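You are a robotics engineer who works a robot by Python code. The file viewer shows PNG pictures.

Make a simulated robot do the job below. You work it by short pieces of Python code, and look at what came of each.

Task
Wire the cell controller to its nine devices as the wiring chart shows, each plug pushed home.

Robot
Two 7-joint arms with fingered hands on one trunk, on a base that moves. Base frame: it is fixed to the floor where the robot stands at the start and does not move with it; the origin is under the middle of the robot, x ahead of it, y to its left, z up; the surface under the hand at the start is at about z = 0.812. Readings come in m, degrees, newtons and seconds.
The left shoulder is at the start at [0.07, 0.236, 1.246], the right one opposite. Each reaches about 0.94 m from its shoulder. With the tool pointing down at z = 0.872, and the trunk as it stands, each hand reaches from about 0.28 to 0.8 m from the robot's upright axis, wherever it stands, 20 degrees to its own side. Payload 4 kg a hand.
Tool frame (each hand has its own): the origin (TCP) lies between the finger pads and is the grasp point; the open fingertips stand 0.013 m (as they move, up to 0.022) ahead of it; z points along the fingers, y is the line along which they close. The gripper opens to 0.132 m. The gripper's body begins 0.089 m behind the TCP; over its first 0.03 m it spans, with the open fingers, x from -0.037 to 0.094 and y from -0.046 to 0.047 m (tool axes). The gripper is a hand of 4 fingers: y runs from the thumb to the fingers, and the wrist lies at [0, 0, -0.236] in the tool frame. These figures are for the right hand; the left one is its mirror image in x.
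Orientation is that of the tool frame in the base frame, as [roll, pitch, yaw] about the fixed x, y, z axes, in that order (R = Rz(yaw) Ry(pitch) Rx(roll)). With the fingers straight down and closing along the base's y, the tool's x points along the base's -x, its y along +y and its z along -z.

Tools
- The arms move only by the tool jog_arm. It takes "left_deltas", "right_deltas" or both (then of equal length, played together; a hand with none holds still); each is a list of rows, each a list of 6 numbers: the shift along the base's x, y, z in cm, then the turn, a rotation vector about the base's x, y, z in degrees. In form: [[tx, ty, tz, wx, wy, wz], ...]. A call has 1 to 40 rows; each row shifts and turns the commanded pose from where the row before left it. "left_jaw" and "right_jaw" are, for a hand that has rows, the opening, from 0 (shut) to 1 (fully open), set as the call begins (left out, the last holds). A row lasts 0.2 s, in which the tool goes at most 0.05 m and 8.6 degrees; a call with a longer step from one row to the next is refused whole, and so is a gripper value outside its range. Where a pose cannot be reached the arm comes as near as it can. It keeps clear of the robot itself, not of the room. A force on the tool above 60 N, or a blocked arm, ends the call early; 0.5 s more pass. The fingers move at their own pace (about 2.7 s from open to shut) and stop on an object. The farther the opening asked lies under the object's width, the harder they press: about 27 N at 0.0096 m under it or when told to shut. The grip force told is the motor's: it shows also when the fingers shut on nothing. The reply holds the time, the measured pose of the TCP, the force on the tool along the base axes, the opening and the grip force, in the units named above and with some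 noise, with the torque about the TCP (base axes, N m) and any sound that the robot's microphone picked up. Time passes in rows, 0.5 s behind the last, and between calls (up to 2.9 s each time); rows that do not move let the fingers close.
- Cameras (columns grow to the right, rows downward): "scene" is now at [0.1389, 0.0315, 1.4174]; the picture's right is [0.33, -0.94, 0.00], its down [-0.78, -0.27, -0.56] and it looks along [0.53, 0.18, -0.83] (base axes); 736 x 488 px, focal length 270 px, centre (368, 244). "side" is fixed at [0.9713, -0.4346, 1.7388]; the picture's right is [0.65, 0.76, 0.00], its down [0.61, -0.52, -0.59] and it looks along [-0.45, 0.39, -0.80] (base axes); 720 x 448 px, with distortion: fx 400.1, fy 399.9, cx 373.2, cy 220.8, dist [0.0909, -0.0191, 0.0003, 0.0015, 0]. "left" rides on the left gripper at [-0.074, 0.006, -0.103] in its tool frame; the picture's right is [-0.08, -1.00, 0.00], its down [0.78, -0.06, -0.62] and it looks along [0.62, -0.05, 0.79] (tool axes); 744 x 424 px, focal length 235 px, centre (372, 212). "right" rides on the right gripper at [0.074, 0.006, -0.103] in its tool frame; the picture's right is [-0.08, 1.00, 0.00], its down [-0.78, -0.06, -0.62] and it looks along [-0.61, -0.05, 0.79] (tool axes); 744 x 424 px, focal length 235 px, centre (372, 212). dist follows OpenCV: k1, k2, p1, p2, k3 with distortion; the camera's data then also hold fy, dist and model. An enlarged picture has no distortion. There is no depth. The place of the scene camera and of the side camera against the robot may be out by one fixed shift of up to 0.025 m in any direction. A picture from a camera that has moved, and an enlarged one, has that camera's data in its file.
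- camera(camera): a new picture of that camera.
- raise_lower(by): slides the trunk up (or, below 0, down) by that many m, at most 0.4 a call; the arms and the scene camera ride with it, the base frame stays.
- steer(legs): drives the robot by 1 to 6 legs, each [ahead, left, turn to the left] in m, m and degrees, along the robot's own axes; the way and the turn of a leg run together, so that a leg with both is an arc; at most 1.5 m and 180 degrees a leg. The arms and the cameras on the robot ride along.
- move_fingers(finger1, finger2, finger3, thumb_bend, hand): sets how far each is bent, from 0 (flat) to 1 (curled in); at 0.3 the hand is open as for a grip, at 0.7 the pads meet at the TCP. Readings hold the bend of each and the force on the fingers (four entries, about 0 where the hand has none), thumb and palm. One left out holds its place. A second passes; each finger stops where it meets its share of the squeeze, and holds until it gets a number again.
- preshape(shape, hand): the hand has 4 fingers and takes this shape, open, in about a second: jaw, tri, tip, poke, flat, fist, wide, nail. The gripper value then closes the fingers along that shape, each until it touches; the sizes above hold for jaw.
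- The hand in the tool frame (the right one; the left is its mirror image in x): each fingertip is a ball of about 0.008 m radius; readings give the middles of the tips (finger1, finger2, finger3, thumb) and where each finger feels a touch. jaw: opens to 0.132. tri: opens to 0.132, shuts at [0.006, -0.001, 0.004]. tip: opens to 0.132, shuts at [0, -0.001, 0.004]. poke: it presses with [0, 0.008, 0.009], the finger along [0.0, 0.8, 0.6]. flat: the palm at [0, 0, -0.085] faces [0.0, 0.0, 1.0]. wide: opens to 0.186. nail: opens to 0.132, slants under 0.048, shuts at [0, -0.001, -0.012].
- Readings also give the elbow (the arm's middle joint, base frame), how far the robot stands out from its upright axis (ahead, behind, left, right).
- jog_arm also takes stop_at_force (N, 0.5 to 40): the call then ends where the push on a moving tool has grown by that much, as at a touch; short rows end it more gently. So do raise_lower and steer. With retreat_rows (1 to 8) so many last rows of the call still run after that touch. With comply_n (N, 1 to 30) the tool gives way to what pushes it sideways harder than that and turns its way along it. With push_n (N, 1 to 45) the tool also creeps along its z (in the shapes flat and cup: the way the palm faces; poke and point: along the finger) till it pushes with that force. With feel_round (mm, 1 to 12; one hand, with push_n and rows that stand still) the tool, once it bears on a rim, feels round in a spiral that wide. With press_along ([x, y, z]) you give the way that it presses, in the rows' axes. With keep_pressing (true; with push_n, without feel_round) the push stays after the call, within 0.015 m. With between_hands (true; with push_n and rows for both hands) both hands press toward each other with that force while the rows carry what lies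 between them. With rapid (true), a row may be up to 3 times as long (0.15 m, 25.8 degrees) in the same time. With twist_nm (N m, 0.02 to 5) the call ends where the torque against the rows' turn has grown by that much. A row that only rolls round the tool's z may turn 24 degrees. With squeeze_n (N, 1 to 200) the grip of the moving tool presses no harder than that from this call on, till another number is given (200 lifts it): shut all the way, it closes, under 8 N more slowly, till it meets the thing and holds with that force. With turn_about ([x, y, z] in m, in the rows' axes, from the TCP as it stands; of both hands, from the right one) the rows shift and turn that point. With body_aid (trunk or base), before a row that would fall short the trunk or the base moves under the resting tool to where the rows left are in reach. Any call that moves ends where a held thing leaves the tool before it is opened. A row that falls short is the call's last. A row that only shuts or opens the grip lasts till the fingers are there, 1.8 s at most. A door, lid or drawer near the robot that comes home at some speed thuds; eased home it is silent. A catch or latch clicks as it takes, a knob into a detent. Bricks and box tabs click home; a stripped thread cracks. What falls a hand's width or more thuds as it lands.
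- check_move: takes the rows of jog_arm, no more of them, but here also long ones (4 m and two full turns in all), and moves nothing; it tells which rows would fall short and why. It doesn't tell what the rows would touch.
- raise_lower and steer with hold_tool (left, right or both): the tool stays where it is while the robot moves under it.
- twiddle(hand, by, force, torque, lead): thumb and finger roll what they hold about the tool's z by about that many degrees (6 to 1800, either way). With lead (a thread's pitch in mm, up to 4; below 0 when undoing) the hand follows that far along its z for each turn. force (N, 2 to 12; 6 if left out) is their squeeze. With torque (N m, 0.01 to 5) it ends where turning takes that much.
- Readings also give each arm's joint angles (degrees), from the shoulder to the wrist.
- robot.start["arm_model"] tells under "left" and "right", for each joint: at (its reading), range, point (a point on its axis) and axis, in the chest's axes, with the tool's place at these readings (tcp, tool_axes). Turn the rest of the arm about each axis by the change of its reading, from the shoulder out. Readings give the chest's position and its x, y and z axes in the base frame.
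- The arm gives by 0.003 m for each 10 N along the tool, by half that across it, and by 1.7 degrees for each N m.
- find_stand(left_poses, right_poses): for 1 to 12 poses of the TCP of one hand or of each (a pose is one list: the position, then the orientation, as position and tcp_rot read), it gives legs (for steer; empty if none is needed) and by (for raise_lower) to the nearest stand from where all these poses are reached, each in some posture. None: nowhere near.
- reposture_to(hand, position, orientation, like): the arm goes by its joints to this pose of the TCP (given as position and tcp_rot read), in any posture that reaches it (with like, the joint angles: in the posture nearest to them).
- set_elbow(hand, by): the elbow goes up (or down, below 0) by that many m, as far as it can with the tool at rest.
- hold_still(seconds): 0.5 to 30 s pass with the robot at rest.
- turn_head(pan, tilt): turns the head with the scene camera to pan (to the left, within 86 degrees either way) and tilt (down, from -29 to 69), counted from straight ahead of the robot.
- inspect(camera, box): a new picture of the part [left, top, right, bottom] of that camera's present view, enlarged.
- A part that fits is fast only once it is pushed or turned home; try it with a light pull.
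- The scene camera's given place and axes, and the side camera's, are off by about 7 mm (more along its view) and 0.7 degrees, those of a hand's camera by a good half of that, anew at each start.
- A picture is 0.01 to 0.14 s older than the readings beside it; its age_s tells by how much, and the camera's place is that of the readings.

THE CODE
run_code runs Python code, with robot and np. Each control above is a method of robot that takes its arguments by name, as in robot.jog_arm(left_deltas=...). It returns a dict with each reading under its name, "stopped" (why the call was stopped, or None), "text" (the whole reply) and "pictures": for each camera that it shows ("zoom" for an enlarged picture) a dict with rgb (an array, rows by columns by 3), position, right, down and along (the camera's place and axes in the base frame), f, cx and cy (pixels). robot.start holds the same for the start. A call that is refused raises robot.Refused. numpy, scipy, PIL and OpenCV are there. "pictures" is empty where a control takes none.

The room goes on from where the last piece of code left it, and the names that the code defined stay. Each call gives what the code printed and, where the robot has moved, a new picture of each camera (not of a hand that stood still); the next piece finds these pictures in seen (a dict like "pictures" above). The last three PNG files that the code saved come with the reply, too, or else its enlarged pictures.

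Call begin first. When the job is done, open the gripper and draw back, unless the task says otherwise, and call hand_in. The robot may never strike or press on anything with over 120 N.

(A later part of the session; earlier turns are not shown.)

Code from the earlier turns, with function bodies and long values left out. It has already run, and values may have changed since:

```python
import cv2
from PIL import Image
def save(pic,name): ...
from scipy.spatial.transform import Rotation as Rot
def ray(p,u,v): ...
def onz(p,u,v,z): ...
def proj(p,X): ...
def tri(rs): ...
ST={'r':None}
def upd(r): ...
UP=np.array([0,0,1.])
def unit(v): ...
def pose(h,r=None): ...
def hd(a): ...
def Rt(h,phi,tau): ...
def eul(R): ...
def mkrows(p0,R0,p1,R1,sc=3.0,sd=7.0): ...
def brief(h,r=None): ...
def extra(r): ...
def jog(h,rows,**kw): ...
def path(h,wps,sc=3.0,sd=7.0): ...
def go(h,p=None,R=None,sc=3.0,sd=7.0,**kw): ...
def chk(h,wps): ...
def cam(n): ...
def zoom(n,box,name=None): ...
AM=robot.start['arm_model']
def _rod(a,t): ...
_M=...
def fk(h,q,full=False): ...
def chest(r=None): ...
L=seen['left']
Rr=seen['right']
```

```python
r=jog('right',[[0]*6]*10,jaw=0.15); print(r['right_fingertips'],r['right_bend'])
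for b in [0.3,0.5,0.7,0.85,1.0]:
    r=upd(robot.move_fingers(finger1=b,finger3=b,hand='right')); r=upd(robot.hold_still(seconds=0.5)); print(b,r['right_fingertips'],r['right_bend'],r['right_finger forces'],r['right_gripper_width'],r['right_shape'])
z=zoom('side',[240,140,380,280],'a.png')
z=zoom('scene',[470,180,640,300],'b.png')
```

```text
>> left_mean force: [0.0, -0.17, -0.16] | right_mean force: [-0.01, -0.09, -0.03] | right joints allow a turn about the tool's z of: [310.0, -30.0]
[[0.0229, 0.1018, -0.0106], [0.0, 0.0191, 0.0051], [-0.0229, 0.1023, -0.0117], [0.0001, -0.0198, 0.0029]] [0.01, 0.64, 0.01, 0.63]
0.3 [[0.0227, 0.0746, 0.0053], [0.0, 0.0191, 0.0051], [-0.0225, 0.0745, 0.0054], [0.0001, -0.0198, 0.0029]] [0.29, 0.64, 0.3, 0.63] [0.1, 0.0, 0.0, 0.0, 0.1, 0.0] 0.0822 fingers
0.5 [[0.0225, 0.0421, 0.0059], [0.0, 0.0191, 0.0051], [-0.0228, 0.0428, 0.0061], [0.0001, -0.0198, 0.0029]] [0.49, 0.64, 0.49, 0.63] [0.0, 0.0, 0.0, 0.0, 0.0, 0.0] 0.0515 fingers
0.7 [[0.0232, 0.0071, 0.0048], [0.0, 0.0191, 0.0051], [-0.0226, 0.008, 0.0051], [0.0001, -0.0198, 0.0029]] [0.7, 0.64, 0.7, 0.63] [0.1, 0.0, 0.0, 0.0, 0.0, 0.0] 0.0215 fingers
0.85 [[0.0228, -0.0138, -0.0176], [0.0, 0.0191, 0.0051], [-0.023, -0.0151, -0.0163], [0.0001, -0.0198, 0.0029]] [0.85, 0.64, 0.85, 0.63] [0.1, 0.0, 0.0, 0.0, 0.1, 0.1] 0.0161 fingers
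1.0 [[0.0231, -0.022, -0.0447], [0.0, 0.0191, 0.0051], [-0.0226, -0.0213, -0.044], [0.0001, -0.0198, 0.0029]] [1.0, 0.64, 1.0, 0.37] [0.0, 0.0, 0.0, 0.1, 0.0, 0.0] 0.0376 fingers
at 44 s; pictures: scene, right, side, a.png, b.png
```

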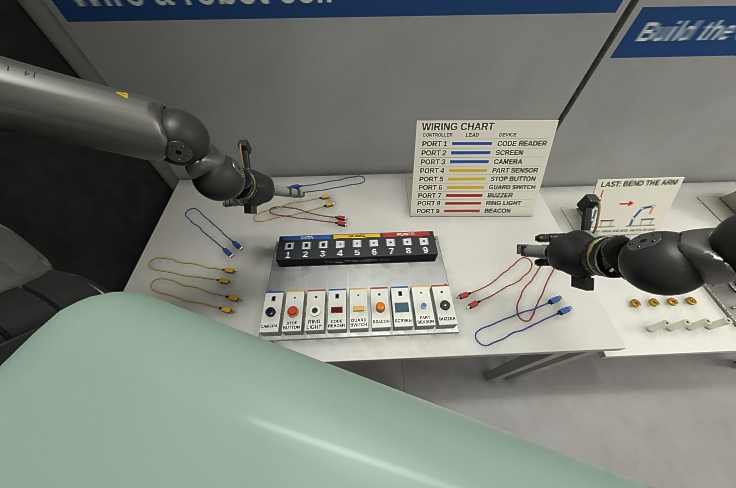

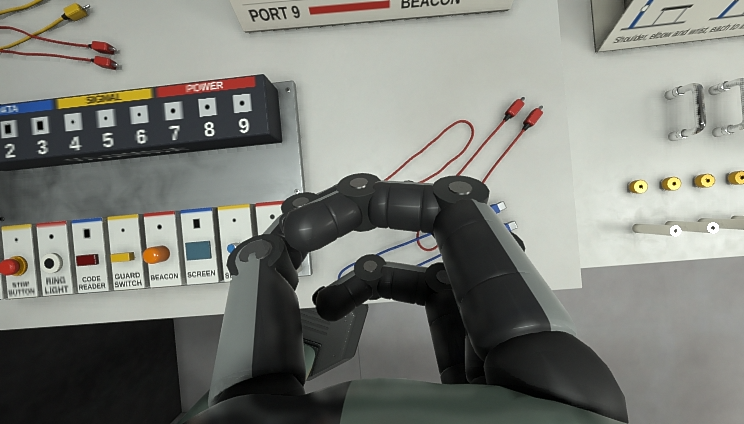

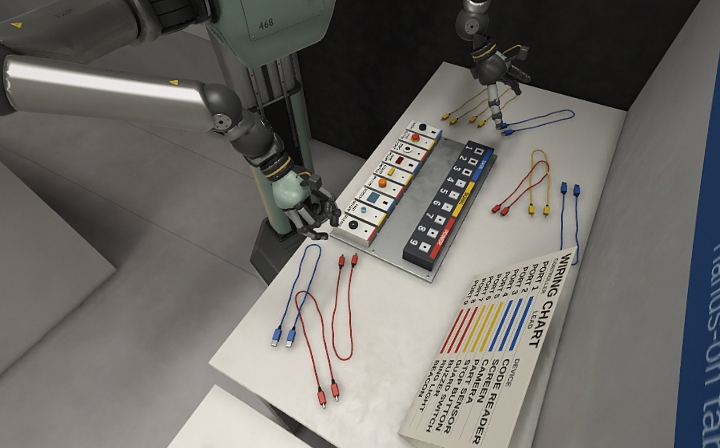

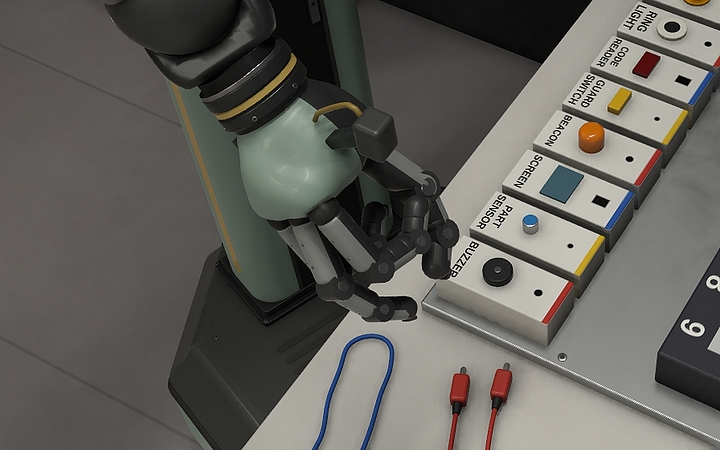

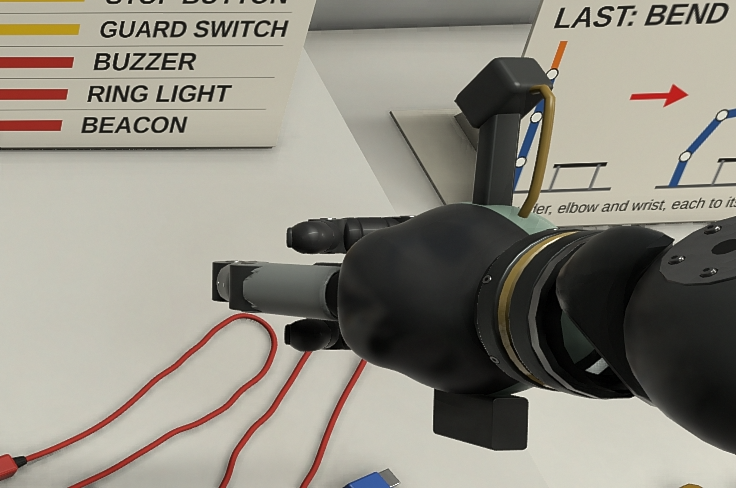

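```python
r=upd(robot.preshape(shape='tip',hand='right'))
Rr=cam('right')
UU=unit([0.0895,-0.2312,0]); NN=np.cross(UP,UU)
p5=np.array([0.5433,0.2053,0.859])
SOCK={'p%d'%i:p5+UU*0.05*(i-5) for i in range(1,10)}
d3=np.array([0.3556,0.2527,0.8526])
for i in range(1,10): SOCK['d%d'%i]=d3+UU*0.05*(i-3)
def ortho(p,c,ex,ey,w,hh,res):
    # image of plane through c: columns along ex, rows along ey
    xs=(np.arange(int(w/res))-(int(w/res)-1)/2)*res; ys=(np.arange(int(hh/res))-(int(hh/res)-1)/2)*res
    X=c+xs[None,:,None]*ex+ys[:,None,None]*ey
    uv=proj(p,X).astype(np.float32)
    return cv2.remap(p['rgb'],uv[...,0]-PIXO,uv[...,1]-PIXO,cv2.INTER_LINEAR),xs,ys
PIXO=0.5
def zoom_at(n,base,X,wpx=124,name=None):
    H,W=base['rgb'].shape[:2]; u,v=proj(base,X); hp=wpx*H/W
    l=np.clip(u-wpx/2,0,W-wpx); t=np.clip(v-hp/2,0,H-hp)
    return zoom(n,[l,t,l+wpx,t+hp],name)
def tile(ims,cols,name):
    h=max(i.shape[0] for i in ims); w=max(i.shape[1] for i in ims); rows=(len(ims)+cols-1)//cols
    o=np.zeros((rows*(h+2),cols*(w+2),3),np.uint8)
    for k,i in enumerate(ims): o[(k//cols)*(h+2):(k//cols)*(h+2)+i.shape[0],(k%cols)*(w+2):(k%cols)*(w+2)+i.shape[1]]=i
    Image.fromarray(o).save(name)
r=go('left',[0.50,0.26,0.97],Rt('left',21,30)); r=upd(robot.hold_still(seconds=0.5)); brief('left')
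for i in range(3):
    B=cam('left'); print(B['position'],B['along'],B['age_s'])
ims=[]
for k,X in SOCK.items():
    z=zoom_at('left',B,X); ims.append(ortho(z,X,UU,-NN,0.03,0.03,0.0002)[0])
tile(ims,9,'a.png')
print({k:v for k,v in z.items() if k!='rgb'})
```

```text
>> left joints allow a turn about the tool's z of: [90.0, -240.0]
left t 48.4 p [0.4994, 0.2617, 0.9682] rot [179.9, 30.1, -159.0] F [-0.4, 0.1, 0.2] w 0.1319 g 0.0 q [-66.6, 146.7, 37.2, 127.5, -55.3, -35.2, -73.3]  
[0.5079 0.2698 1.0973] [-0.109  -0.0951 -0.9895] 0.029
[0.5079 0.2698 1.0973] [-0.109  -0.0951 -0.9895] 0.029
[0.5079 0.2698 1.0973] [-0.109  -0.0951 -0.9895] 0.029
{'position': array([0.5079, 0.2698, 1.0973]), 'right': array([ 0.4201, -0.9066,  0.0408]), 'down': array([-0.9009, -0.4112,  0.1388]), 'along': array([-0.109 , -0.0951, -0.9895]), 'f': 1405.6, 'cx': -858.2, 'cy': -441.9, 'age_s': 0.029}
at 48 s; pictures: scene, right, left, side, a.png
```

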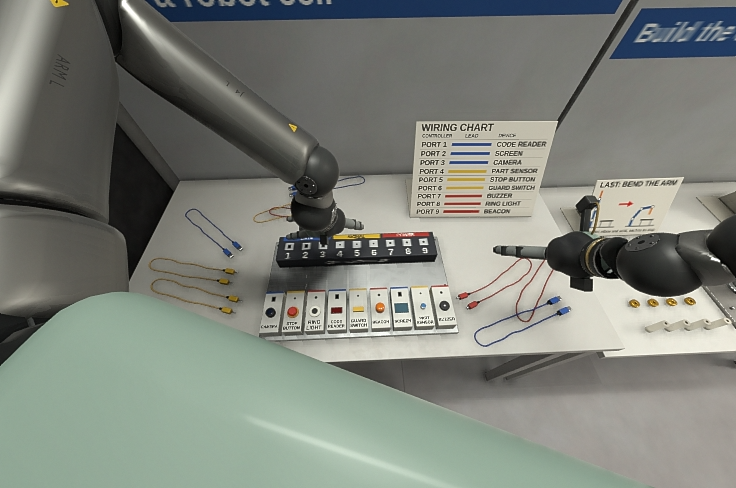

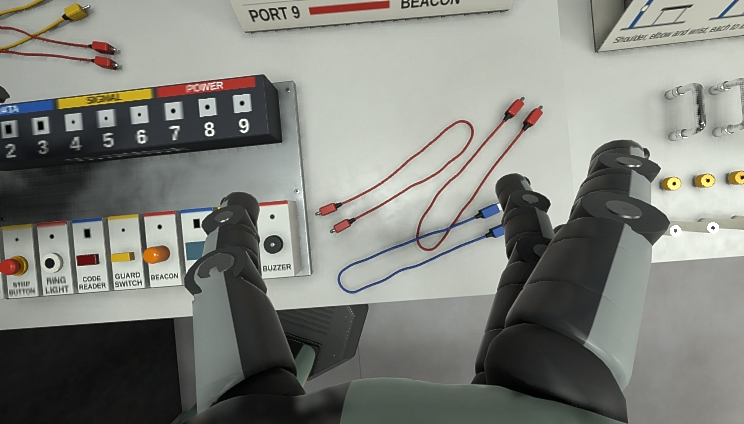

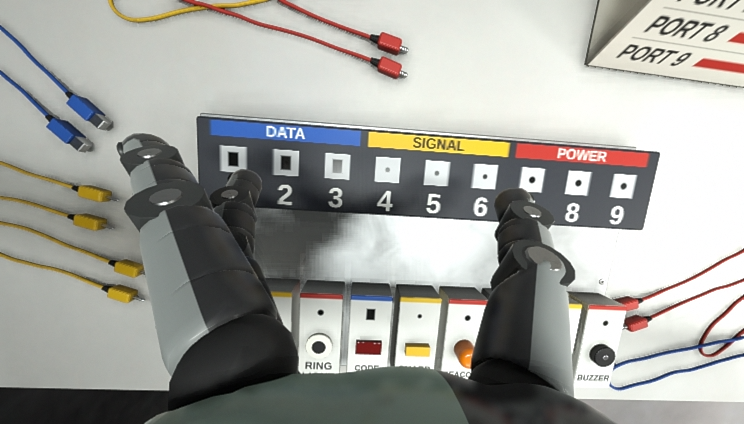

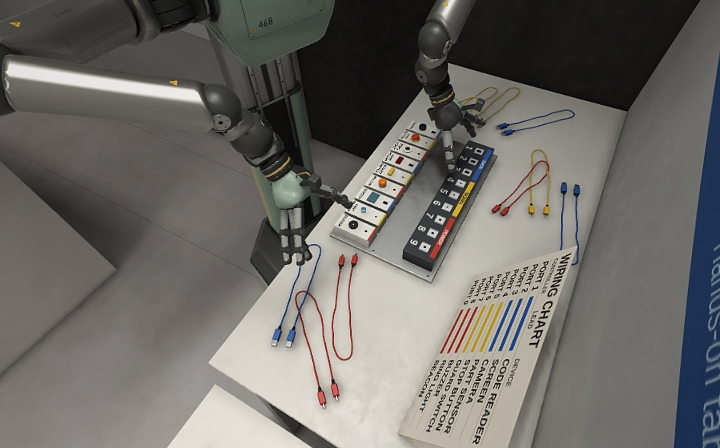

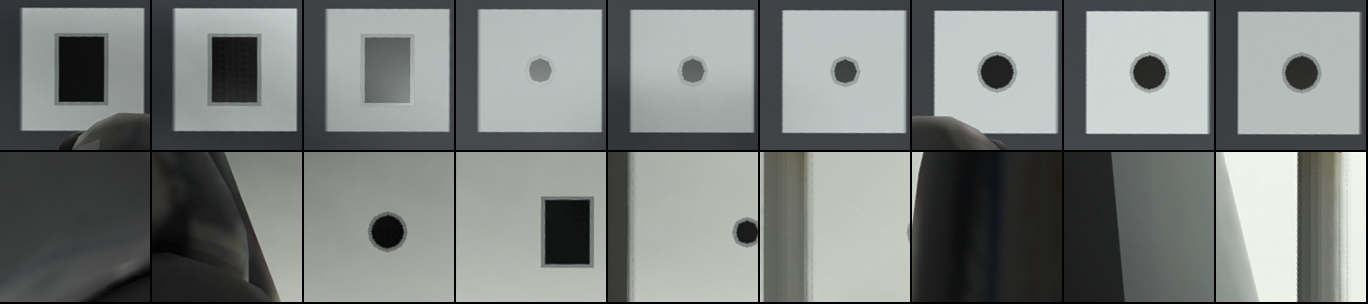

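```python
for i in range(1,10): SOCK['d%d'%i]=d3+UU*(0.002+0.056*(i-3))-NN*0.001
q=np.array([40,30,-20,80,10,15,25.])
print(fk('left',q)[0],fk('right',q)[0]); print(eul(fk('left',q)[1]),eul(fk('right',q)[1]))
q=np.zeros(7); print(fk('left',q,True)); 
def ik(h,p,R,q0,cC=None,wq=0.0,iters=60):
    c,C=cC or chest(); pt=C.T@(np.asarray(p)-c); Rg=C.T@R; rg=_M[h]['rg']; q=np.array(q0,float)
    mid=rg.mean(1); half=(rg[:,1]-rg[:,0])/2
    for it in range(iters):
        pp,RR,P,A=fk(h,q,True)
        e=np.r_[pt-pp,0.3*Rot.from_matrix(Rg@RR.T).as_rotvec()]
        J=np.r_[np.cross(A,pp-P).T,0.3*A.T]
        Ji=J.T@np.linalg.inv(J@J.T+1e-4*np.eye(6))
        dq=Ji@e
        if wq>0:
            s=(q-mid)/half; g=-wq*s**5/half*60
            dq+=(np.eye(7)-Ji@J)@g*(1 if it<iters-8 else 0)
        m=np.abs(dq).max()
        if m>0.3: dq*=0.3/m
        q=np.clip(q+np.degrees(dq),rg[:,0],rg[:,1])
        if wq==0 and np.linalg.norm(e)<1e-4: break
    pp,RR,P,A=fk(h,q,True); e=np.linalg.norm(np.r_[pt-pp,0.3*Rot.from_matrix(Rg@RR.T).as_rotvec()])
    marg=np.minimum(q-rg[:,0],rg[:,1]-q).min()
    return q,e,marg,c+C@P[3]
rng=np.random.default_rng(0)
def iks(h,p,R,cC=None,n=12):
    out=[];rg=_M[h]['rg']
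    for k in range(n):
        q0=rg[:,0]+(rg[:,1]-rg[:,0])*(0.15+0.7*rng.random(7))
        q,e,m,el=ik(h,p,R,q0,cC,wq=0.3)
        if e<2e-3 and not any(np.abs(q-o[0]).max()<12 for o in out): out.append((q,m,el))
    return sorted(out,key=lambda o:-o[1])
for o in iks('left',[0.5,0.3,1.05],Rt('left',21,38)): print(o[0].round(0),round(o[1]),o[2])
print(chest())
```

```text
[0.8039 0.306  0.0442] [ 0.804  -0.3093  0.0432]
[50.40182604683559, -12.265606196384256, 85.15956570032543] [50.38399989735092, 12.101363128241472, 94.85324991016995]
(array([ 0.0691,  0.235 , -0.9416]), array([[ 0.    ,  1.    ,  0.0026],
       [ 1.    , -0.    ,  0.0013],
       [ 0.0013,  0.0026, -1.    ]]), array([[ 0.0666,  0.1606,  0.0007],
       [ 0.0666,  0.2338,  0.0008],
       [ 0.0669,  0.2339, -0.1034],
       [ 0.0989,  0.2342, -0.3465],
       [ 0.0683,  0.2346, -0.6267],
       [ 0.0685,  0.2348, -0.7052],
       [ 0.0686,  0.2348, -0.7602]]), array([[ 0.    , -1.    , -0.0014],
       [ 1.    ,  0.    ,  0.0027],
       [-0.0027, -0.0015,  1.    ],
       [ 0.0001, -1.    , -0.0014],
       [ 1.    ,  0.0001,  0.0027],
       [ 0.    , -1.    , -0.0013],
       [-0.0026, -0.0013,  1.    ]]))
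[ 116.   49. -130.  136.  -73.  -39.  -76.] 8 [0.2997 0.4807 1.4364]
[-54. 139.  35. 136. -61. -37. -73.] 8 [0.3074 0.4468 1.4891]
[  -1.   20.   -5.  137.    3. -101.  120.] 7 [0.0944 0.3504 1.021 ]
(array([ 0.0038, -0.0008,  1.3479]), array([[ 1.    ,  0.    ,  0.0033],
       [ 0.    ,  1.    , -0.0004],
       [-0.0033,  0.0004,  1.    ]]))
at 48 s; pictures: none, as the robot has not moved
```

```python
r=go('left',[0.53,0.33,1.08],Rt('left',21,30)); brief('left')
r=upd(robot.steer(legs=[[0,0,21.2],[-0.12,0,0]])); extra(r); print(r['robot x, y, heading'],r['stopped']); brief('left'); brief('right')
for h,p in [('left',[0.45,0.3,1.02]),('right',[0.52,0.05,1.02])]:
    for o in iks(h,p,Rt(h,21,38)): print(h,o[0].round(0),round(o[1]),o[2])
```

```text
>> left joints allow a turn about the tool's z of: [80.0, -260.0]
left t 50.4 p [0.5291, 0.3288, 1.0799] rot [-179.9, 30.2, -158.9] F [0.6, 0.7, 0.5] w 0.1319 g 0.1 q [-45.2, 131.2, 35.1, 128.6, -58.9, -19.4, -89.9]  
[-0.1116, -0.0435, 21.0] None
left t 53.4 p [0.2603, 0.4544, 1.0807] rot [-180.0, 30.2, -137.7] F [1.1, 0.1, 0.0] w 0.1319 g 0.0 q [-45.2, 131.3, 35.1, 128.5, -58.9, -19.3, -90.0]  
right t 53.4 p [0.4517, -0.0403, 1.0515] rot [-180.0, -37.8, 41.2] F [0.3, 0.6, -0.3] w 0.131 g 0.0 q [109.9, 60.7, -123.1, 132.6, -44.1, -30.3, -139.8]  
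left [ 21.   6. -20. 107. -14. -89. 125.] 26 [0.001  0.2817 1.0356]
left [ 24.   8. -33. 105.  39. -89.  85.] 26 [0.0119 0.2909 1.0431]
left [  90.   31. -103.  102.  -63.  -38. -114.] 21 [0.1047 0.4555 1.3433]
right [ 17.   9. -21. 113.   1. -90. 112.] 25 [ 0.1727 -0.2303  1.0248]
right [ 17.   7. -17. 113. -14. -90. 122.] 25 [ 0.1685 -0.2224  1.0234]
right [ 20.  12. -30. 112.  31. -91.  91.] 24 [ 0.1902 -0.2382  1.0326]
right [  81.   37.  -90.  108.  -71.  -44. -116.] 13 [ 0.3774 -0.3042  1.2994]
at 53 s; pictures: scene, right, left, side
```

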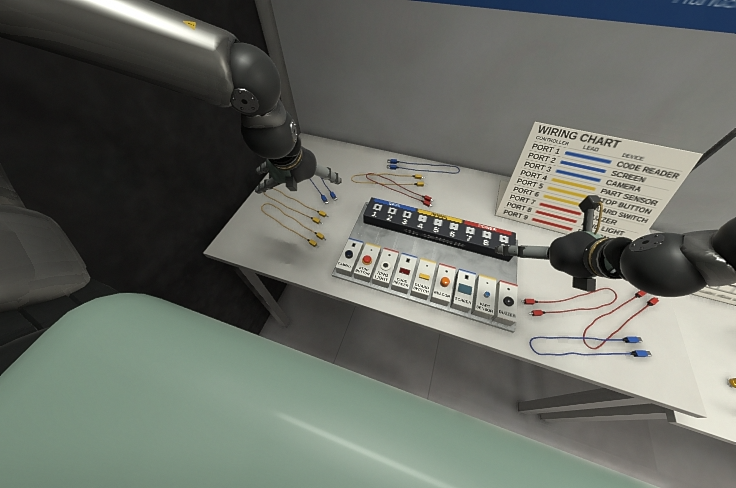

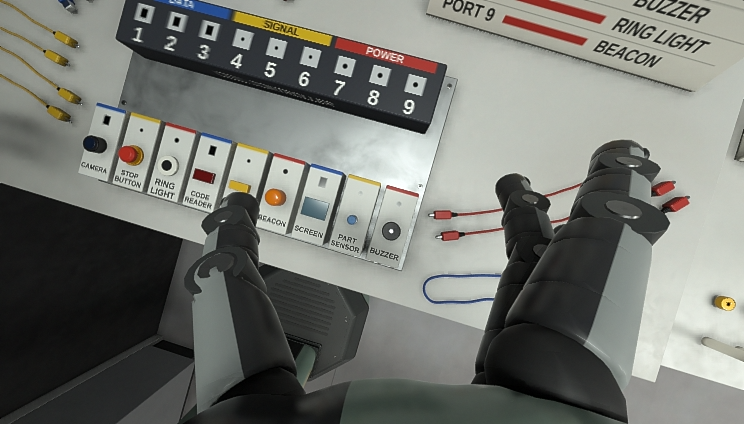

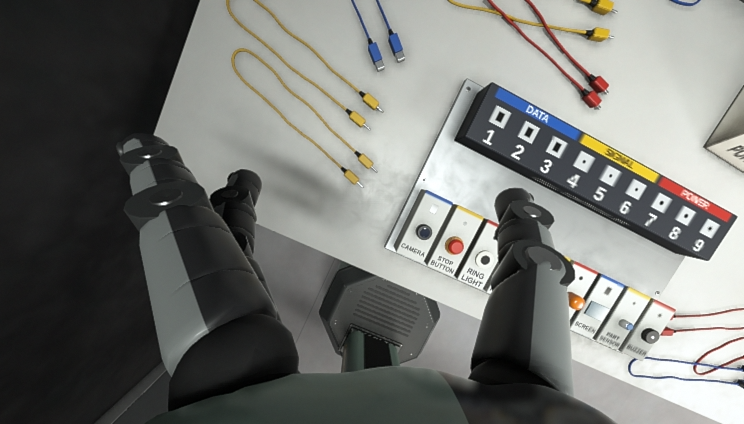

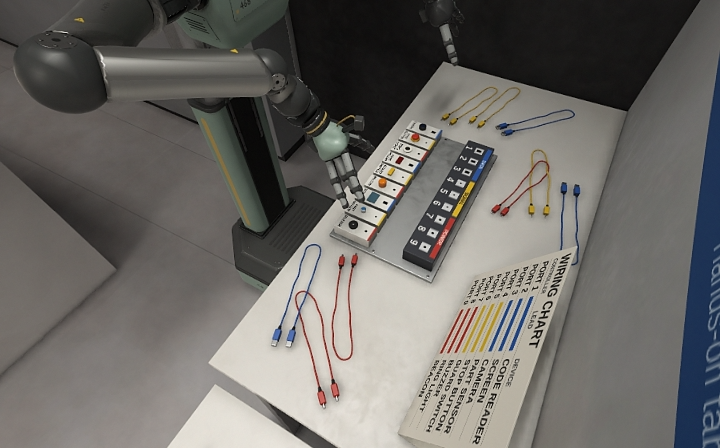

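```python
r=upd(robot.turn_head(pan=0,tilt=50))
KIND={}
for i in range(1,10): KIND['p%d'%i]='byr'[(i-1)//3]
for i,k in enumerate('byrbyrbyr'): KIND['d%d'%(i+1)]=k
AREA={'b':9.2*13,'y':np.pi*2.3**2,'r':np.pi*3.3**2}
def detect(z,X,kind,size=0.03):
    res=0.0001
    im,xs,ys=ortho(z,X,UU,-NN,size,size,res); g=cv2.GaussianBlur(im.astype(np.float32).mean(2),(0,0),1.5)
    hi=np.percentile(g,75); best=None
    m=(g<hi*0.45).astype(np.uint8)
    n,lab,st,ce=cv2.connectedComponentsWithStats(m)
    for j in range(1,n):
        x,y,w,h_,a=st[j]
        if x==0 or y==0 or x+w==g.shape[1] or y+h_==g.shape[0]: continue
        A=a*0.01
        if not 0.7<A/AREA[kind]<1.35: continue
        asp=w/h_/(9.2/13 if kind=='b' else 1)
        fill=a/(w*h_)/(1 if kind=='b' else 0.785)
        if not(0.85<asp<1.18 and 0.88<fill<1.1): continue
        best=X+UU*(xs[0]+ce[j][0]*res)-NN*(ys[0]+ce[j][1]*res)
    return best,im
OBS=[]
def sight(n,keys=None,store=True,fix=None):
    B=cam(n); H,W=B['rgb'].shape[:2]; out={}
    Bc=fix(n,B) if fix else B
    for k in keys or SOCK:
        X=SOCK[k]
        if (X-Bc['position'])@Bc['along']<0.03: continue
        u,v=proj(Bc,X)
        if not(15<u<W-15 and 15<v<H-15): continue
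        z=zoom_at(n,Bc,X); zc=fix(n,z) if fix else z
        Y,im=detect(zc,X,KIND[k])
        if Y is None: continue
        out[k]=Y
        uv=proj(zc,Y)
        out[k]=(Y,np.array([(uv[0]-z['cx'])/z['f'],(uv[1]-z['cy'])/z['f']]))
    if store: OBS.append(dict(cam=n,pos=np.array(B['position']),R=np.stack([B['right'],B['down'],B['along']],1),xy={k:v[1] for k,v in out.items()},tool=pose(n) if n in('left','right') else None))
    return {k:v[0] for k,v in out.items()}
def PP(u,n,z): return p5*[1,1,0]+UU*u+NN*n+UP*z
def un(X): d=np.asarray(X)-p5; return np.array([d@UU,d@NN,X[2]])
def settle(s=0.5): return upd(robot.hold_still(seconds=s))
def show(o): print(' '.join('%s(%.1f,%.1f)'%(k,(v-SOCK[k])@UU*1000,(v-SOCK[k])@NN*1000) for k,v in o.items()))
settle()
for n in ['left','right']: show(sight(n))
chk('left',[(PP(-0.38,-0.2,1.1),Rt('left',60,20))])
r=go('left',PP(-0.38,-0.2,1.1),Rt('left',60,20)); brief('left')
for u,n,z,phi,tau in [(0.1,-0.08,1.0,21,38),(0.0,-0.12,0.97,-20,25),(0.05,-0.10,1.0,-69,15),(0.0,-0.05,1.0,-115,10),(0.05,-0.12,0.98,-159,10),(0.0,-0.2,0.97,-159,-20)]:
    r=go('right',PP(u,n,z),Rt('right',phi,tau)); settle(); brief('right'); show(sight('right'))
```

```text
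p1(1.1,1.2) p2(0.9,1.1) p3(0.8,0.9) p4(0.5,0.8) p5(0.3,0.7) p6(0.1,0.6) p7(-0.3,0.4) p8(-0.5,0.3) p9(-0.8,0.2) d6(-5.0,-1.0)
p2(0.6,-5.1) p3(0.4,-4.8) p4(0.2,-4.5) p5(-0.1,-4.2) p6(-0.5,-3.8) p7(-0.9,-3.6) p8(-1.3,-3.3) p9(-1.7,-3.0) d1(2.2,-6.7) d2(1.7,-6.3) d3(1.1,-5.9) d4(0.5,-5.5) d5(-0.1,-5.1) d6(-0.8,-4.8)
every row is in reach
left fingertips at the last pose, as now bent (base frame): [[0.14, 0.554, 1.119], [0.155, 0.526, 1.096], [0.117, 0.517, 1.104], [0.284, 0.451, 1.097]]
   >> left joints allow a turn about the tool's z of: [90.0, -250.0]
left t 56.0 p [0.2181, 0.4873, 1.0987] rot [-179.7, 19.7, -120.0] F [0.3, 0.1, -0.1] w 0.1319 g 0.1 q [-39.3, 128.1, 33.9, 123.6, -66.9, -2.6, -80.7]  
   >> right joints allow a turn about the tool's z of: [290.0, -80.0]
right t 58.7 p [0.5051, 0.0835, 1.0] rot [-180.0, -38.0, 21.3] F [-1.1, -0.5, 0.6] w 0.131 g 0.1 q [100.4, 25.6, -118.2, 108.3, -57.5, -35.9, -101.4]  
p1(-2.4,-2.1) p2(-2.2,-1.7) p3(-1.9,-1.4) p4(-1.6,-1.1) p5(-1.5,-0.8) p6(-1.4,-0.5) p7(-1.4,-0.2) p8(-1.4,0.1) p9(-1.5,0.5) d1(-0.8,-4.3) d2(-0.9,-3.8) d5(-1.6,-2.5) d6(-1.9,-2.1) d7(-2.4,-1.6) d8(-2.8,-1.2) d9(-3.4,-0.7)
   >> right joints allow a turn about the tool's z of: [220.0, -130.0]
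right t 61.2 p [0.4313, 0.1636, 0.9685] rot [179.5, -25.1, -19.9] F [0.3, 0.6, 0.3] w 0.131 g 0.0 q [99.2, -8.1, -119.9, 78.1, -76.7, -4.6, -52.5]  
p1(-2.8,-2.9) p2(-2.6,-2.8) p3(-2.5,-2.6) p4(-2.6,-2.5) p5(-2.7,-2.3) p6(-3.0,-2.1) d2(-2.0,-4.1) d3(-2.4,-3.8) d4(-3.0,-3.4) d5(-3.8,-3.0) d6(-4.6,-2.7) d7(-5.6,-2.3) d8(-6.8,-1.9) d9(-8.1,-1.6)
   >> right joints allow a turn about the tool's z of: [200.0, -160.0]
right t 64.2 p [0.4683, 0.1206, 1.0012] rot [-179.8, -15.0, -69.3] F [1.4, -0.5, -0.4] w 0.131 g 0.1 q [104.2, -5.9, -126.5, 64.6, -75.8, 23.1, -22.7]  
p1(-2.4,-3.3) p2(-2.5,-3.0) p3(-2.7,-2.8) p4(-2.9,-2.5) p5(-3.2,-2.2) p6(-3.5,-1.9) p7(-3.9,-1.7) p8(-4.3,-1.4) d1(0.4,-4.0) d2(-0.3,-3.6) d3(-1.3,-3.3) d4(-2.2,-2.9) d5(-3.1,-2.5) d6(-4.1,-2.1) d7(-5.1,-2.5) d8(-6.3,-1.4)
   >> right hand out of reach, approached as far as the arm can: row 6 (row 6: joint 2, 3 at its end (1 is at the shoulder); short by 0.012 m and 7.0 degrees) | right joints allow a turn about the tool's z of: [180.0, -170.0]
right t 67.1 p [0.4851, 0.1679, 1.0006] rot [-179.5, -11.1, -101.8] F [-1.0, 0.3, 0.0] w 0.131 g 0.0 q [93.5, -22.8, -142.2, 23.3, -81.9, 47.3, -13.3]  
p1(-3.7,-2.2) p2(-3.9,-2.0) p3(-4.1,-1.9) p4(-4.3,-1.7) p5(-4.5,-1.5) p6(-4.7,-1.2) p7(-5.0,-1.1) p8(-5.3,-0.9) p9(-5.5,-0.7) d4(-4.2,-2.2) d5(-5.1,-2.0) d6(-6.1,-1.8)
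   >> right joints allow a turn about the tool's z of: [120.0, -250.0]
right t 70.5 p [0.4512, 0.1145, 0.9789] rot [-179.6, -10.0, -159.3] F [0.2, 0.5, 0.5] w 0.131 g 0.0 q [99.5, 4.0, -120.8, 64.6, -71.6, 29.8, 60.7]  
p4(-3.9,-1.7) p5(-4.5,-1.2) p6(-4.9,-0.9) p7(-5.2,-0.6) p8(-5.3,-0.1) p9(-5.4,0.3) d1(0.6,-3.1) d2(-1.1,-2.9) d3(-2.6,-2.7) d4(-4.0,-2.5) d6(-6.4,-2.0) d9(-9.0,-1.3)
   >> right joints allow a turn about the tool's z of: [80.0, -280.0]
right t 72.5 p [0.3554, 0.1323, 0.9702] rot [180.0, 20.0, -158.9] F [0.8, 0.6, -0.5] w 0.131 g 0.2 q [100.5, 8.2, -115.8, 109.0, -67.0, -17.7, 99.6]  
p2(-3.0,-3.6) p3(-3.5,-3.0) p4(-3.9,-2.5) p5(-4.1,-1.9) p6(-4.2,-1.2) p7(-4.3,-0.8) p8(-4.0,-0.1) d1(0.3,-7.4) d2(-1.4,-6.9) d3(-3.0,-6.6) d4(-4.4,-6.2) d5(-5.6,-5.7) d6(-6.7,-5.4) d7(-7.5,-5.0) d8(-8.3,-4.6) d9(-8.9,-4.2)
at 72 s; pictures: scene, right, left, side, 237_zoom.png, 238_zoom.png, 239_zoom.png
```

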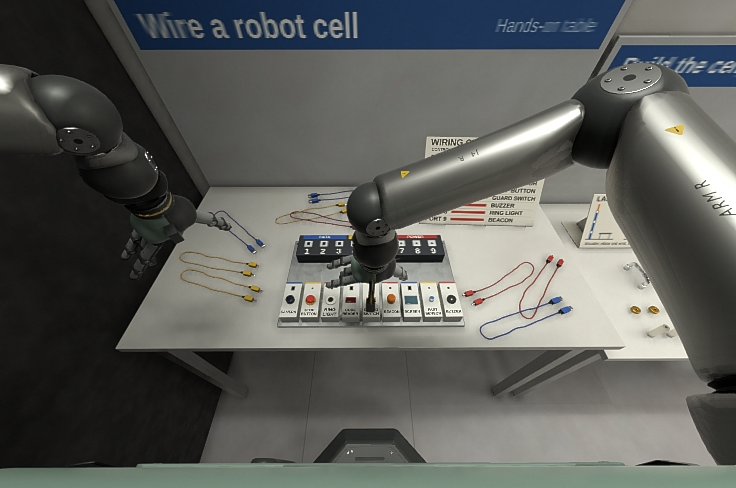

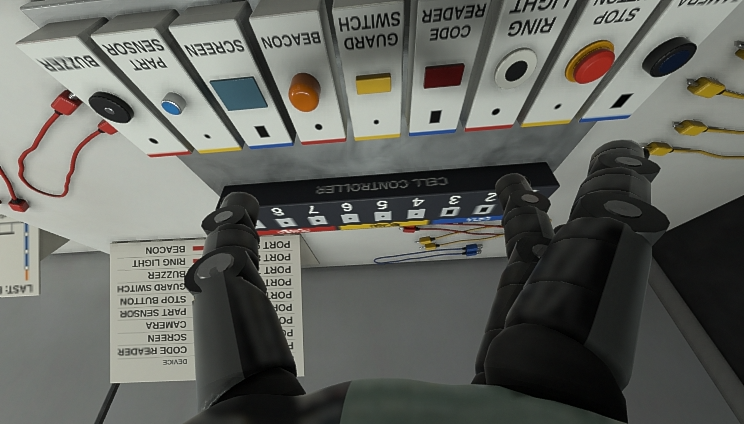

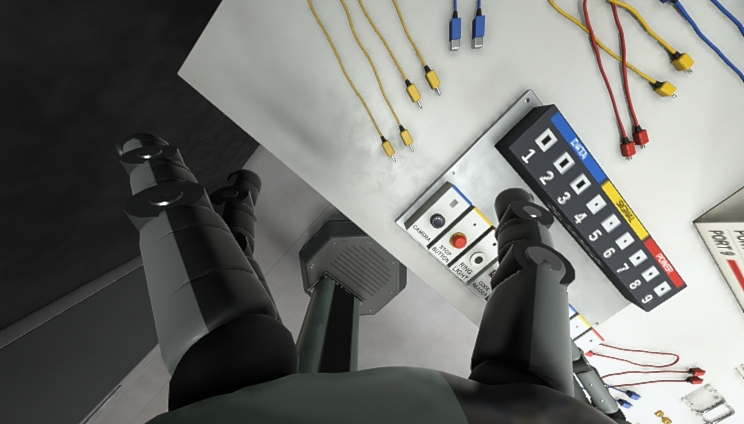

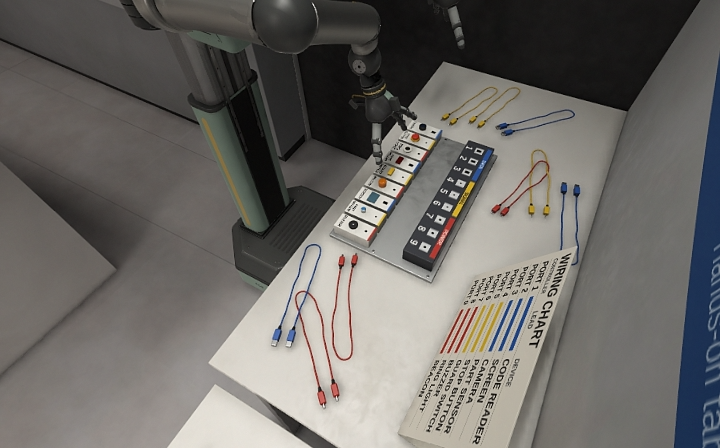

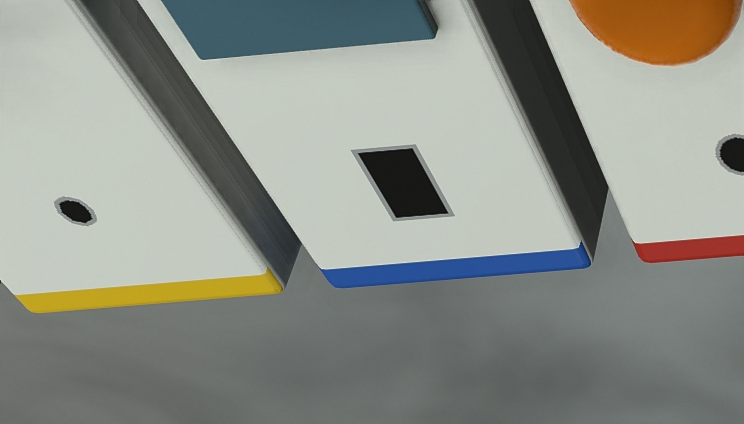

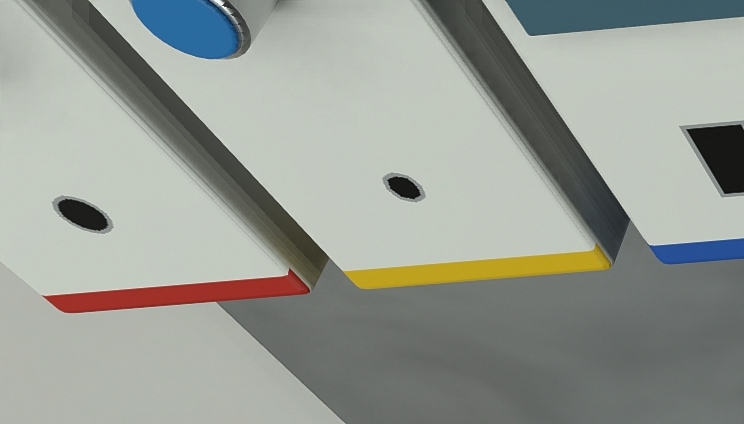

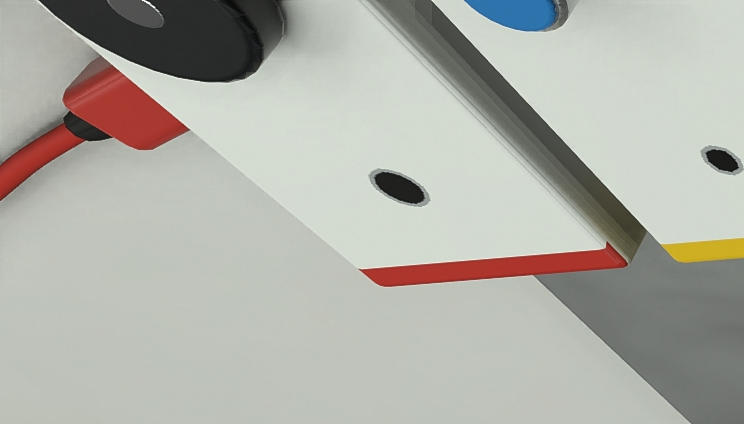

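```python
Sc=seen['scene']
for n,u,v,z in [('wallfloor1',203,455,0),('wallfloor2',238,358,0),('tNL',117,349,0.812),('tFL',210,187,0.812),('tNR',625,349,0.812),('chartBL',421,225,0.812),('chartBR',535,226,0.812),('basefront',370,430,0.2)]:
    print(n,un(onz(Sc,u,v,z)))
print('robot',un(np.r_[ST['r']['robot x, y, heading'][:2],0]))
r=go('right',PP(0.3,-0.2,1.1),Rt('right',-70,0)); brief('right')
q0=np.array(ST['r']['left_joint angles'])
sol=iks('left',PP(-0.2,-0.15,1.12),Rt('left',70,20))
c,C=chest()
for o in sol: print(o[0].round(0),round(o[1]),un(o[2]))
q1,e,m,el=ik('left',PP(-0.2,-0.15,1.12),Rt('left',70,20),[100,30,-115,115,-60,-20,-80]); print(q1,e,m,un(el))
for s in np.linspace(0,1,7):
    p,R,P,A=fk('left',q0+(q1-q0)*s,True); print(un(c+C@p),un(c+C@P[3]),un(c+C@P[5]))
```

```text
wallfloor1 [-0.739  -0.5018  0.    ]
wallfloor2 [-0.7124 -0.0861 -0.    ]
tNL [-0.6572 -0.3102  0.812 ]
tFL [-0.6663  0.3534  0.812 ]
tNR [ 0.662  -0.3067  0.812 ]
chartBL [0.1864 0.1375 0.812 ]
chartBR [0.6017 0.134  0.812 ]
basefront [ 0.003  -0.4264  0.2   ]
robot [-0.0044 -0.7003  0.    ]
   >> right joints allow a turn about the tool's z of: [200.0, -140.0]
right t 76.0 p [0.4642, -0.1462, 1.1002] rot [179.8, -0.1, -69.9] F [-0.3, 0.1, 0.2] w 0.131 g 0.0 q [126.7, 48.8, -128.1, 109.7, -73.8, 18.8, -33.1]  
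[ 129.   20. -130.  109.  -69.   11.  -51.] 15 [-0.3357 -0.3577  1.5397]
[ 117.736    26.216  -114.1627  106.9098  -84.        4.171   -55.1691] 5.842079152836619e-05 0.0 [-0.3672 -0.3374  1.4844]
[-0.3798 -0.2037  1.1015] [-0.5011 -0.4666  1.5068] [-0.3294 -0.2671  1.3236]
[-0.4915 -0.2491  1.104 ] [-0.5611 -0.5716  1.4658] [-0.4505 -0.3069  1.3295]
[-0.4686 -0.2701  1.0452] [-0.5863 -0.6055  1.3692] [-0.4832 -0.3239  1.2749]
[-0.3503 -0.2438  1.0064] [-0.5738 -0.5511  1.2859] [-0.4239 -0.2851  1.2272]
[-0.2205 -0.2164  1.0165] [-0.527  -0.4459  1.2755] [-0.3098 -0.232   1.2348]
[-0.1597 -0.197   1.0488] [-0.4547 -0.3561  1.353 ] [-0.1991 -0.2077  1.2817]
[-0.2  -0.15  1.12] [-0.3672 -0.3374  1.4844] [-0.1391 -0.2032  1.3421]
at 76 s; pictures: scene, right, side
```

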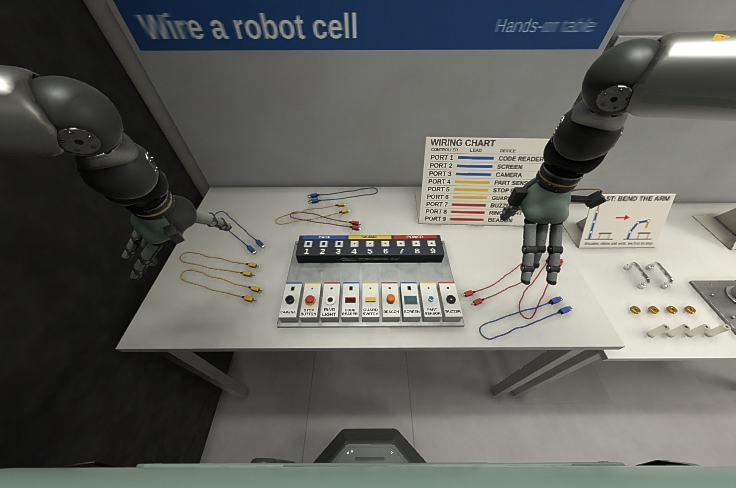

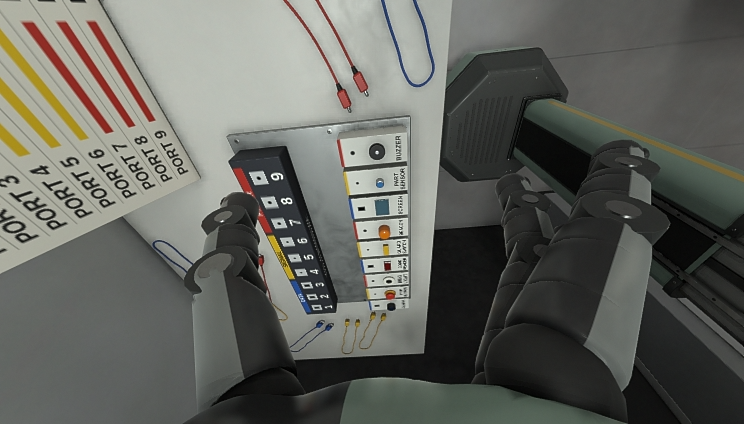

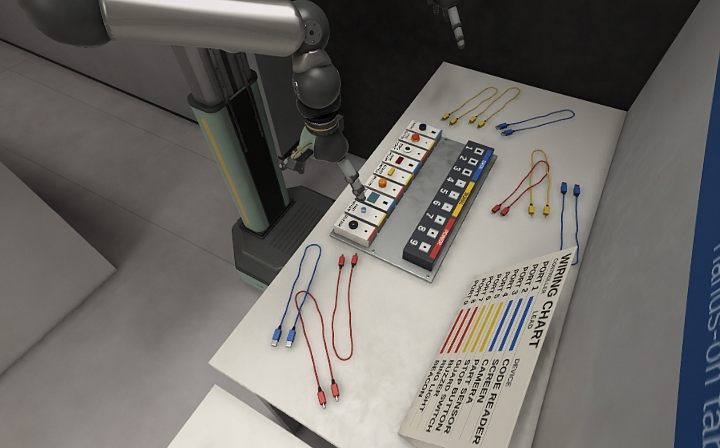

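```python
r=upd(robot.steer(legs=[[0,-0.12,0]])); extra(r)
r=upd(robot.reposture_to(hand='left',position=PP(-0.08,-0.15,1.14).tolist(),orientation=eul(Rt('left',70,20)),like=[125,22,-125,108,-72,9,-52])); extra(r); brief('left')
r=upd(robot.steer(legs=[[0,0.12,0]])); extra(r); print(r['robot x, y, heading'])
for u,n,z,phi,tau in [(-0.1,-0.08,1.0,21,38),(-0.02,-0.12,0.97,60,25),(-0.08,-0.10,1.0,111,15),(-0.05,-0.12,0.98,201,10),(0.0,-0.2,0.97,201,-20),(-0.05,-0.2,0.98,111,-10),(-0.05,-0.1,0.95,21,45),(0.0,-0.1,0.98,-20,40)]:
    r=go('left',PP(u,n,z),Rt('left',phi,tau)); settle(); brief('left'); show(sight('left'))
show(sight('scene'));
Image.fromarray(np.zeros((8,8,3),np.uint8)).save('a.png')
```

```text
left t 84.7 p [0.3743, 0.2254, 1.1395] rot [179.9, 20.0, -110.1] F [-0.7, 0.6, 0.5] w 0.1319 g 0.1 q [130.4, 21.4, -127.5, 109.6, -71.9, 12.8, -52.4]  
[-0.1113, -0.0468, 21.4]
   >> left joints allow a turn about the tool's z of: [80.0, -290.0]
left t 89.0 p [0.4318, 0.2684, 1.0004] rot [179.9, 38.1, -159.1] F [0.1, -0.8, 0.2] w 0.1319 g 0.1 q [106.3, 19.3, -127.1, 108.3, -52.0, -32.8, -95.7]  
p1(1.7,0.4) p2(1.6,0.4) p3(1.3,0.2) p4(1.0,0.1) p5(0.6,-0.0) p6(0.1,-0.1) p7(-0.5,-0.3) p8(-1.1,-0.4) p9(-1.9,-0.5) d2(0.0,-0.3) d3(-0.8,-0.3) d4(-1.6,-0.3) d5(-2.6,-0.3) d8(-6.1,-0.2)
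   >> left joints allow a turn about the tool's z of: [130.0, -230.0]
left t 92.0 p [0.4233, 0.1802, 0.9702] rot [-179.8, 24.8, -120.2] F [-0.2, 0.7, 0.7] w 0.1319 g 0.1 q [99.7, -4.9, -119.9, 82.5, -75.0, -7.0, -54.0]  
p3(-1.3,3.9) p4(-1.4,3.8) p5(-1.6,3.7) p6(-1.7,3.7) p7(-2.0,3.5) p8(-2.1,3.4) p9(-2.4,3.4) d1(-1.8,2.8) d2(-2.3,2.8) d3(-2.9,2.7) d4(-3.5,2.6) d5(-4.2,2.6) d6(-4.9,2.5) d7(-5.6,2.4) d8(-6.4,2.4)
   >> left joints allow a turn about the tool's z of: [160.0, -200.0]
left t 94.5 p [0.4225, 0.2446, 0.9992] rot [179.9, 15.4, -69.0] F [0.0, -0.4, 1.3] w 0.1319 g 0.0 q [103.8, -3.7, -126.7, 65.8, -75.7, 21.7, -24.3]  
p1(-4.6,4.1) p2(-4.8,4.0) p3(-4.9,3.8) p4(-5.0,3.8) p5(-5.1,3.7) p6(-5.3,3.6) p7(-5.4,3.5) p8(-5.5,3.4) p9(-5.5,3.3) d2(-6.7,2.8) d3(-7.3,2.7) d4(-7.9,2.5) d5(-8.5,2.5) d6(-9.1,2.3) d7(-9.6,2.2) d8(-10.3,2.1)
   >> left joints allow a turn about the tool's z of: [250.0, -120.0]
left t 98.1 p [0.4109, 0.2078, 0.9812] rot [-179.9, 9.8, 21.1] F [0.6, 0.7, 0.1] w 0.1319 g 0.0 q [98.9, 3.0, -119.6, 63.9, -72.2, 28.9, 60.4]  
p1(-6.0,-4.3) p2(-6.5,-4.3) p3(-7.0,-4.4) p4(-7.4,-4.6) p5(-7.8,-4.6) p6(-8.1,-4.7) d1(-6.3,-4.9) d2(-7.4,-5.0) d3(-8.6,-5.2) d4(-10.0,-4.9)
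   >> left joints allow a turn about the tool's z of: [280.0, -80.0]
left t 100.1 p [0.3586, 0.1341, 0.9712] rot [179.7, -20.0, 21.1] F [-0.1, -0.2, 1.0] w 0.1319 g 0.1 q [99.5, 7.5, -115.0, 107.4, -67.2, -17.9, 98.2]  
p2(-4.6,-4.0) p3(-5.1,-4.4) p4(-5.6,-4.7) p5(-6.2,-4.9) p6(-6.8,-5.1) p7(-7.6,-5.6) p8(-8.2,-5.7) d1(-3.4,-5.9) d2(-4.6,-6.1) d3(-5.9,-6.4) d4(-7.2,-6.6) d5(-8.6,-6.8) d6(-10.0,-7.0)
   >> left joints allow a turn about the tool's z of: [170.0, -190.0]
left t 103.5 p [0.3384, 0.1798, 0.9789] rot [-180.0, -10.0, -69.1] F [-0.1, 0.8, 0.2] w 0.1319 g 0.1 q [107.6, 19.5, -125.4, 104.2, -47.7, 10.3, -6.5]  
p3(-4.4,3.1) p4(-4.7,3.0) p5(-5.0,2.9) p9(-6.4,2.5) d3(-6.9,1.4) d4(-8.0,1.4) d5(-9.1,1.3) d6(-10.2,1.1) d8(-12.6,0.9)
   >> left joints allow a turn about the tool's z of: [100.0, -360.0]
left t 107.5 p [0.4317, 0.2148, 0.9508] rot [179.9, 44.9, -159.0] F [-1.1, 0.6, 1.0] w 0.1319 g 0.0 q [97.1, 9.9, -127.6, 105.1, -54.9, -47.1, -87.3]  
p1(1.0,1.8) p2(0.9,1.6) p3(0.8,1.5) p4(0.7,1.3) p5(0.4,1.3) p6(0.1,1.1) p7(-0.5,0.9) p8(-0.9,0.8) p9(-1.5,0.7) d3(-0.6,0.5) d4(-1.5,0.5) d6(-3.4,0.5) d8(-5.9,0.5)
   >> left joints allow a turn about the tool's z of: [30.0, -360.0]
left t 109.5 p [0.4502, 0.169, 0.9808] rot [-179.9, 40.2, 160.0] F [0.1, -0.5, 0.6] w 0.1319 g 0.0 q [100.4, 24.7, -128.4, 105.8, -20.8, -22.2, -150.2]  
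p4(2.5,-1.5) p5(2.5,-1.6) p6(2.4,-1.7) p7(2.3,-1.9) p8(2.2,-2.0) p9(2.1,-2.1) d3(1.1,-2.9) d4(0.6,-2.9) d5(-0.0,-2.9) d6(-0.7,-3.1) d7(-1.4,-3.1) d8(-2.2,-3.1) d9(-3.1,-3.2)
p6(0.0,10.4) p7(-0.3,10.6) p8(-0.6,11.1) p9(-0.9,11.5) d1(1.7,6.1) d2(1.1,6.5) d3(0.5,6.9) d4(-0.1,7.3) d5(-0.7,7.8) d6(-1.3,8.1) d8(-2.3,8.8) d9(-2.9,9.2)
at 110 s; pictures: scene, left, side, a.png
```

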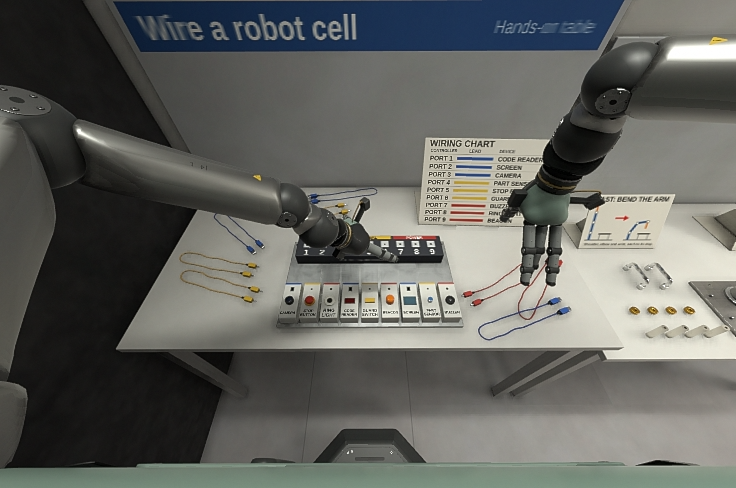

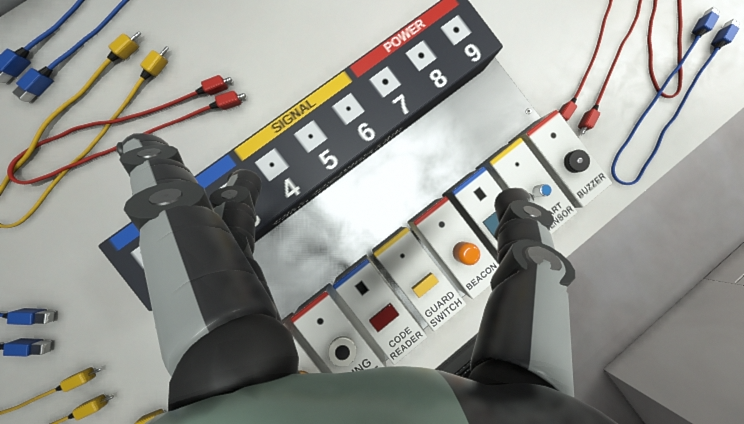

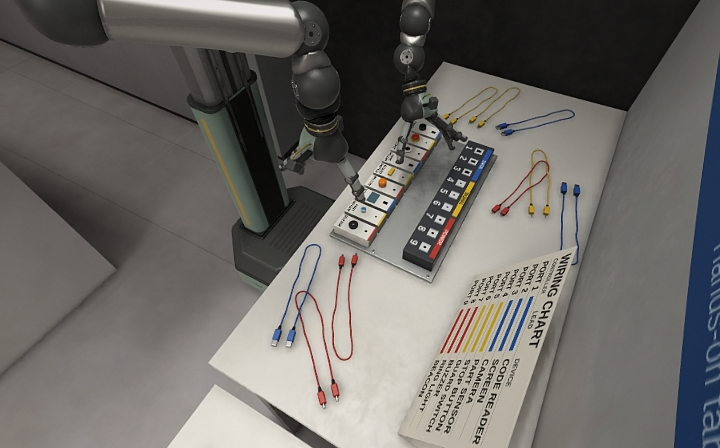

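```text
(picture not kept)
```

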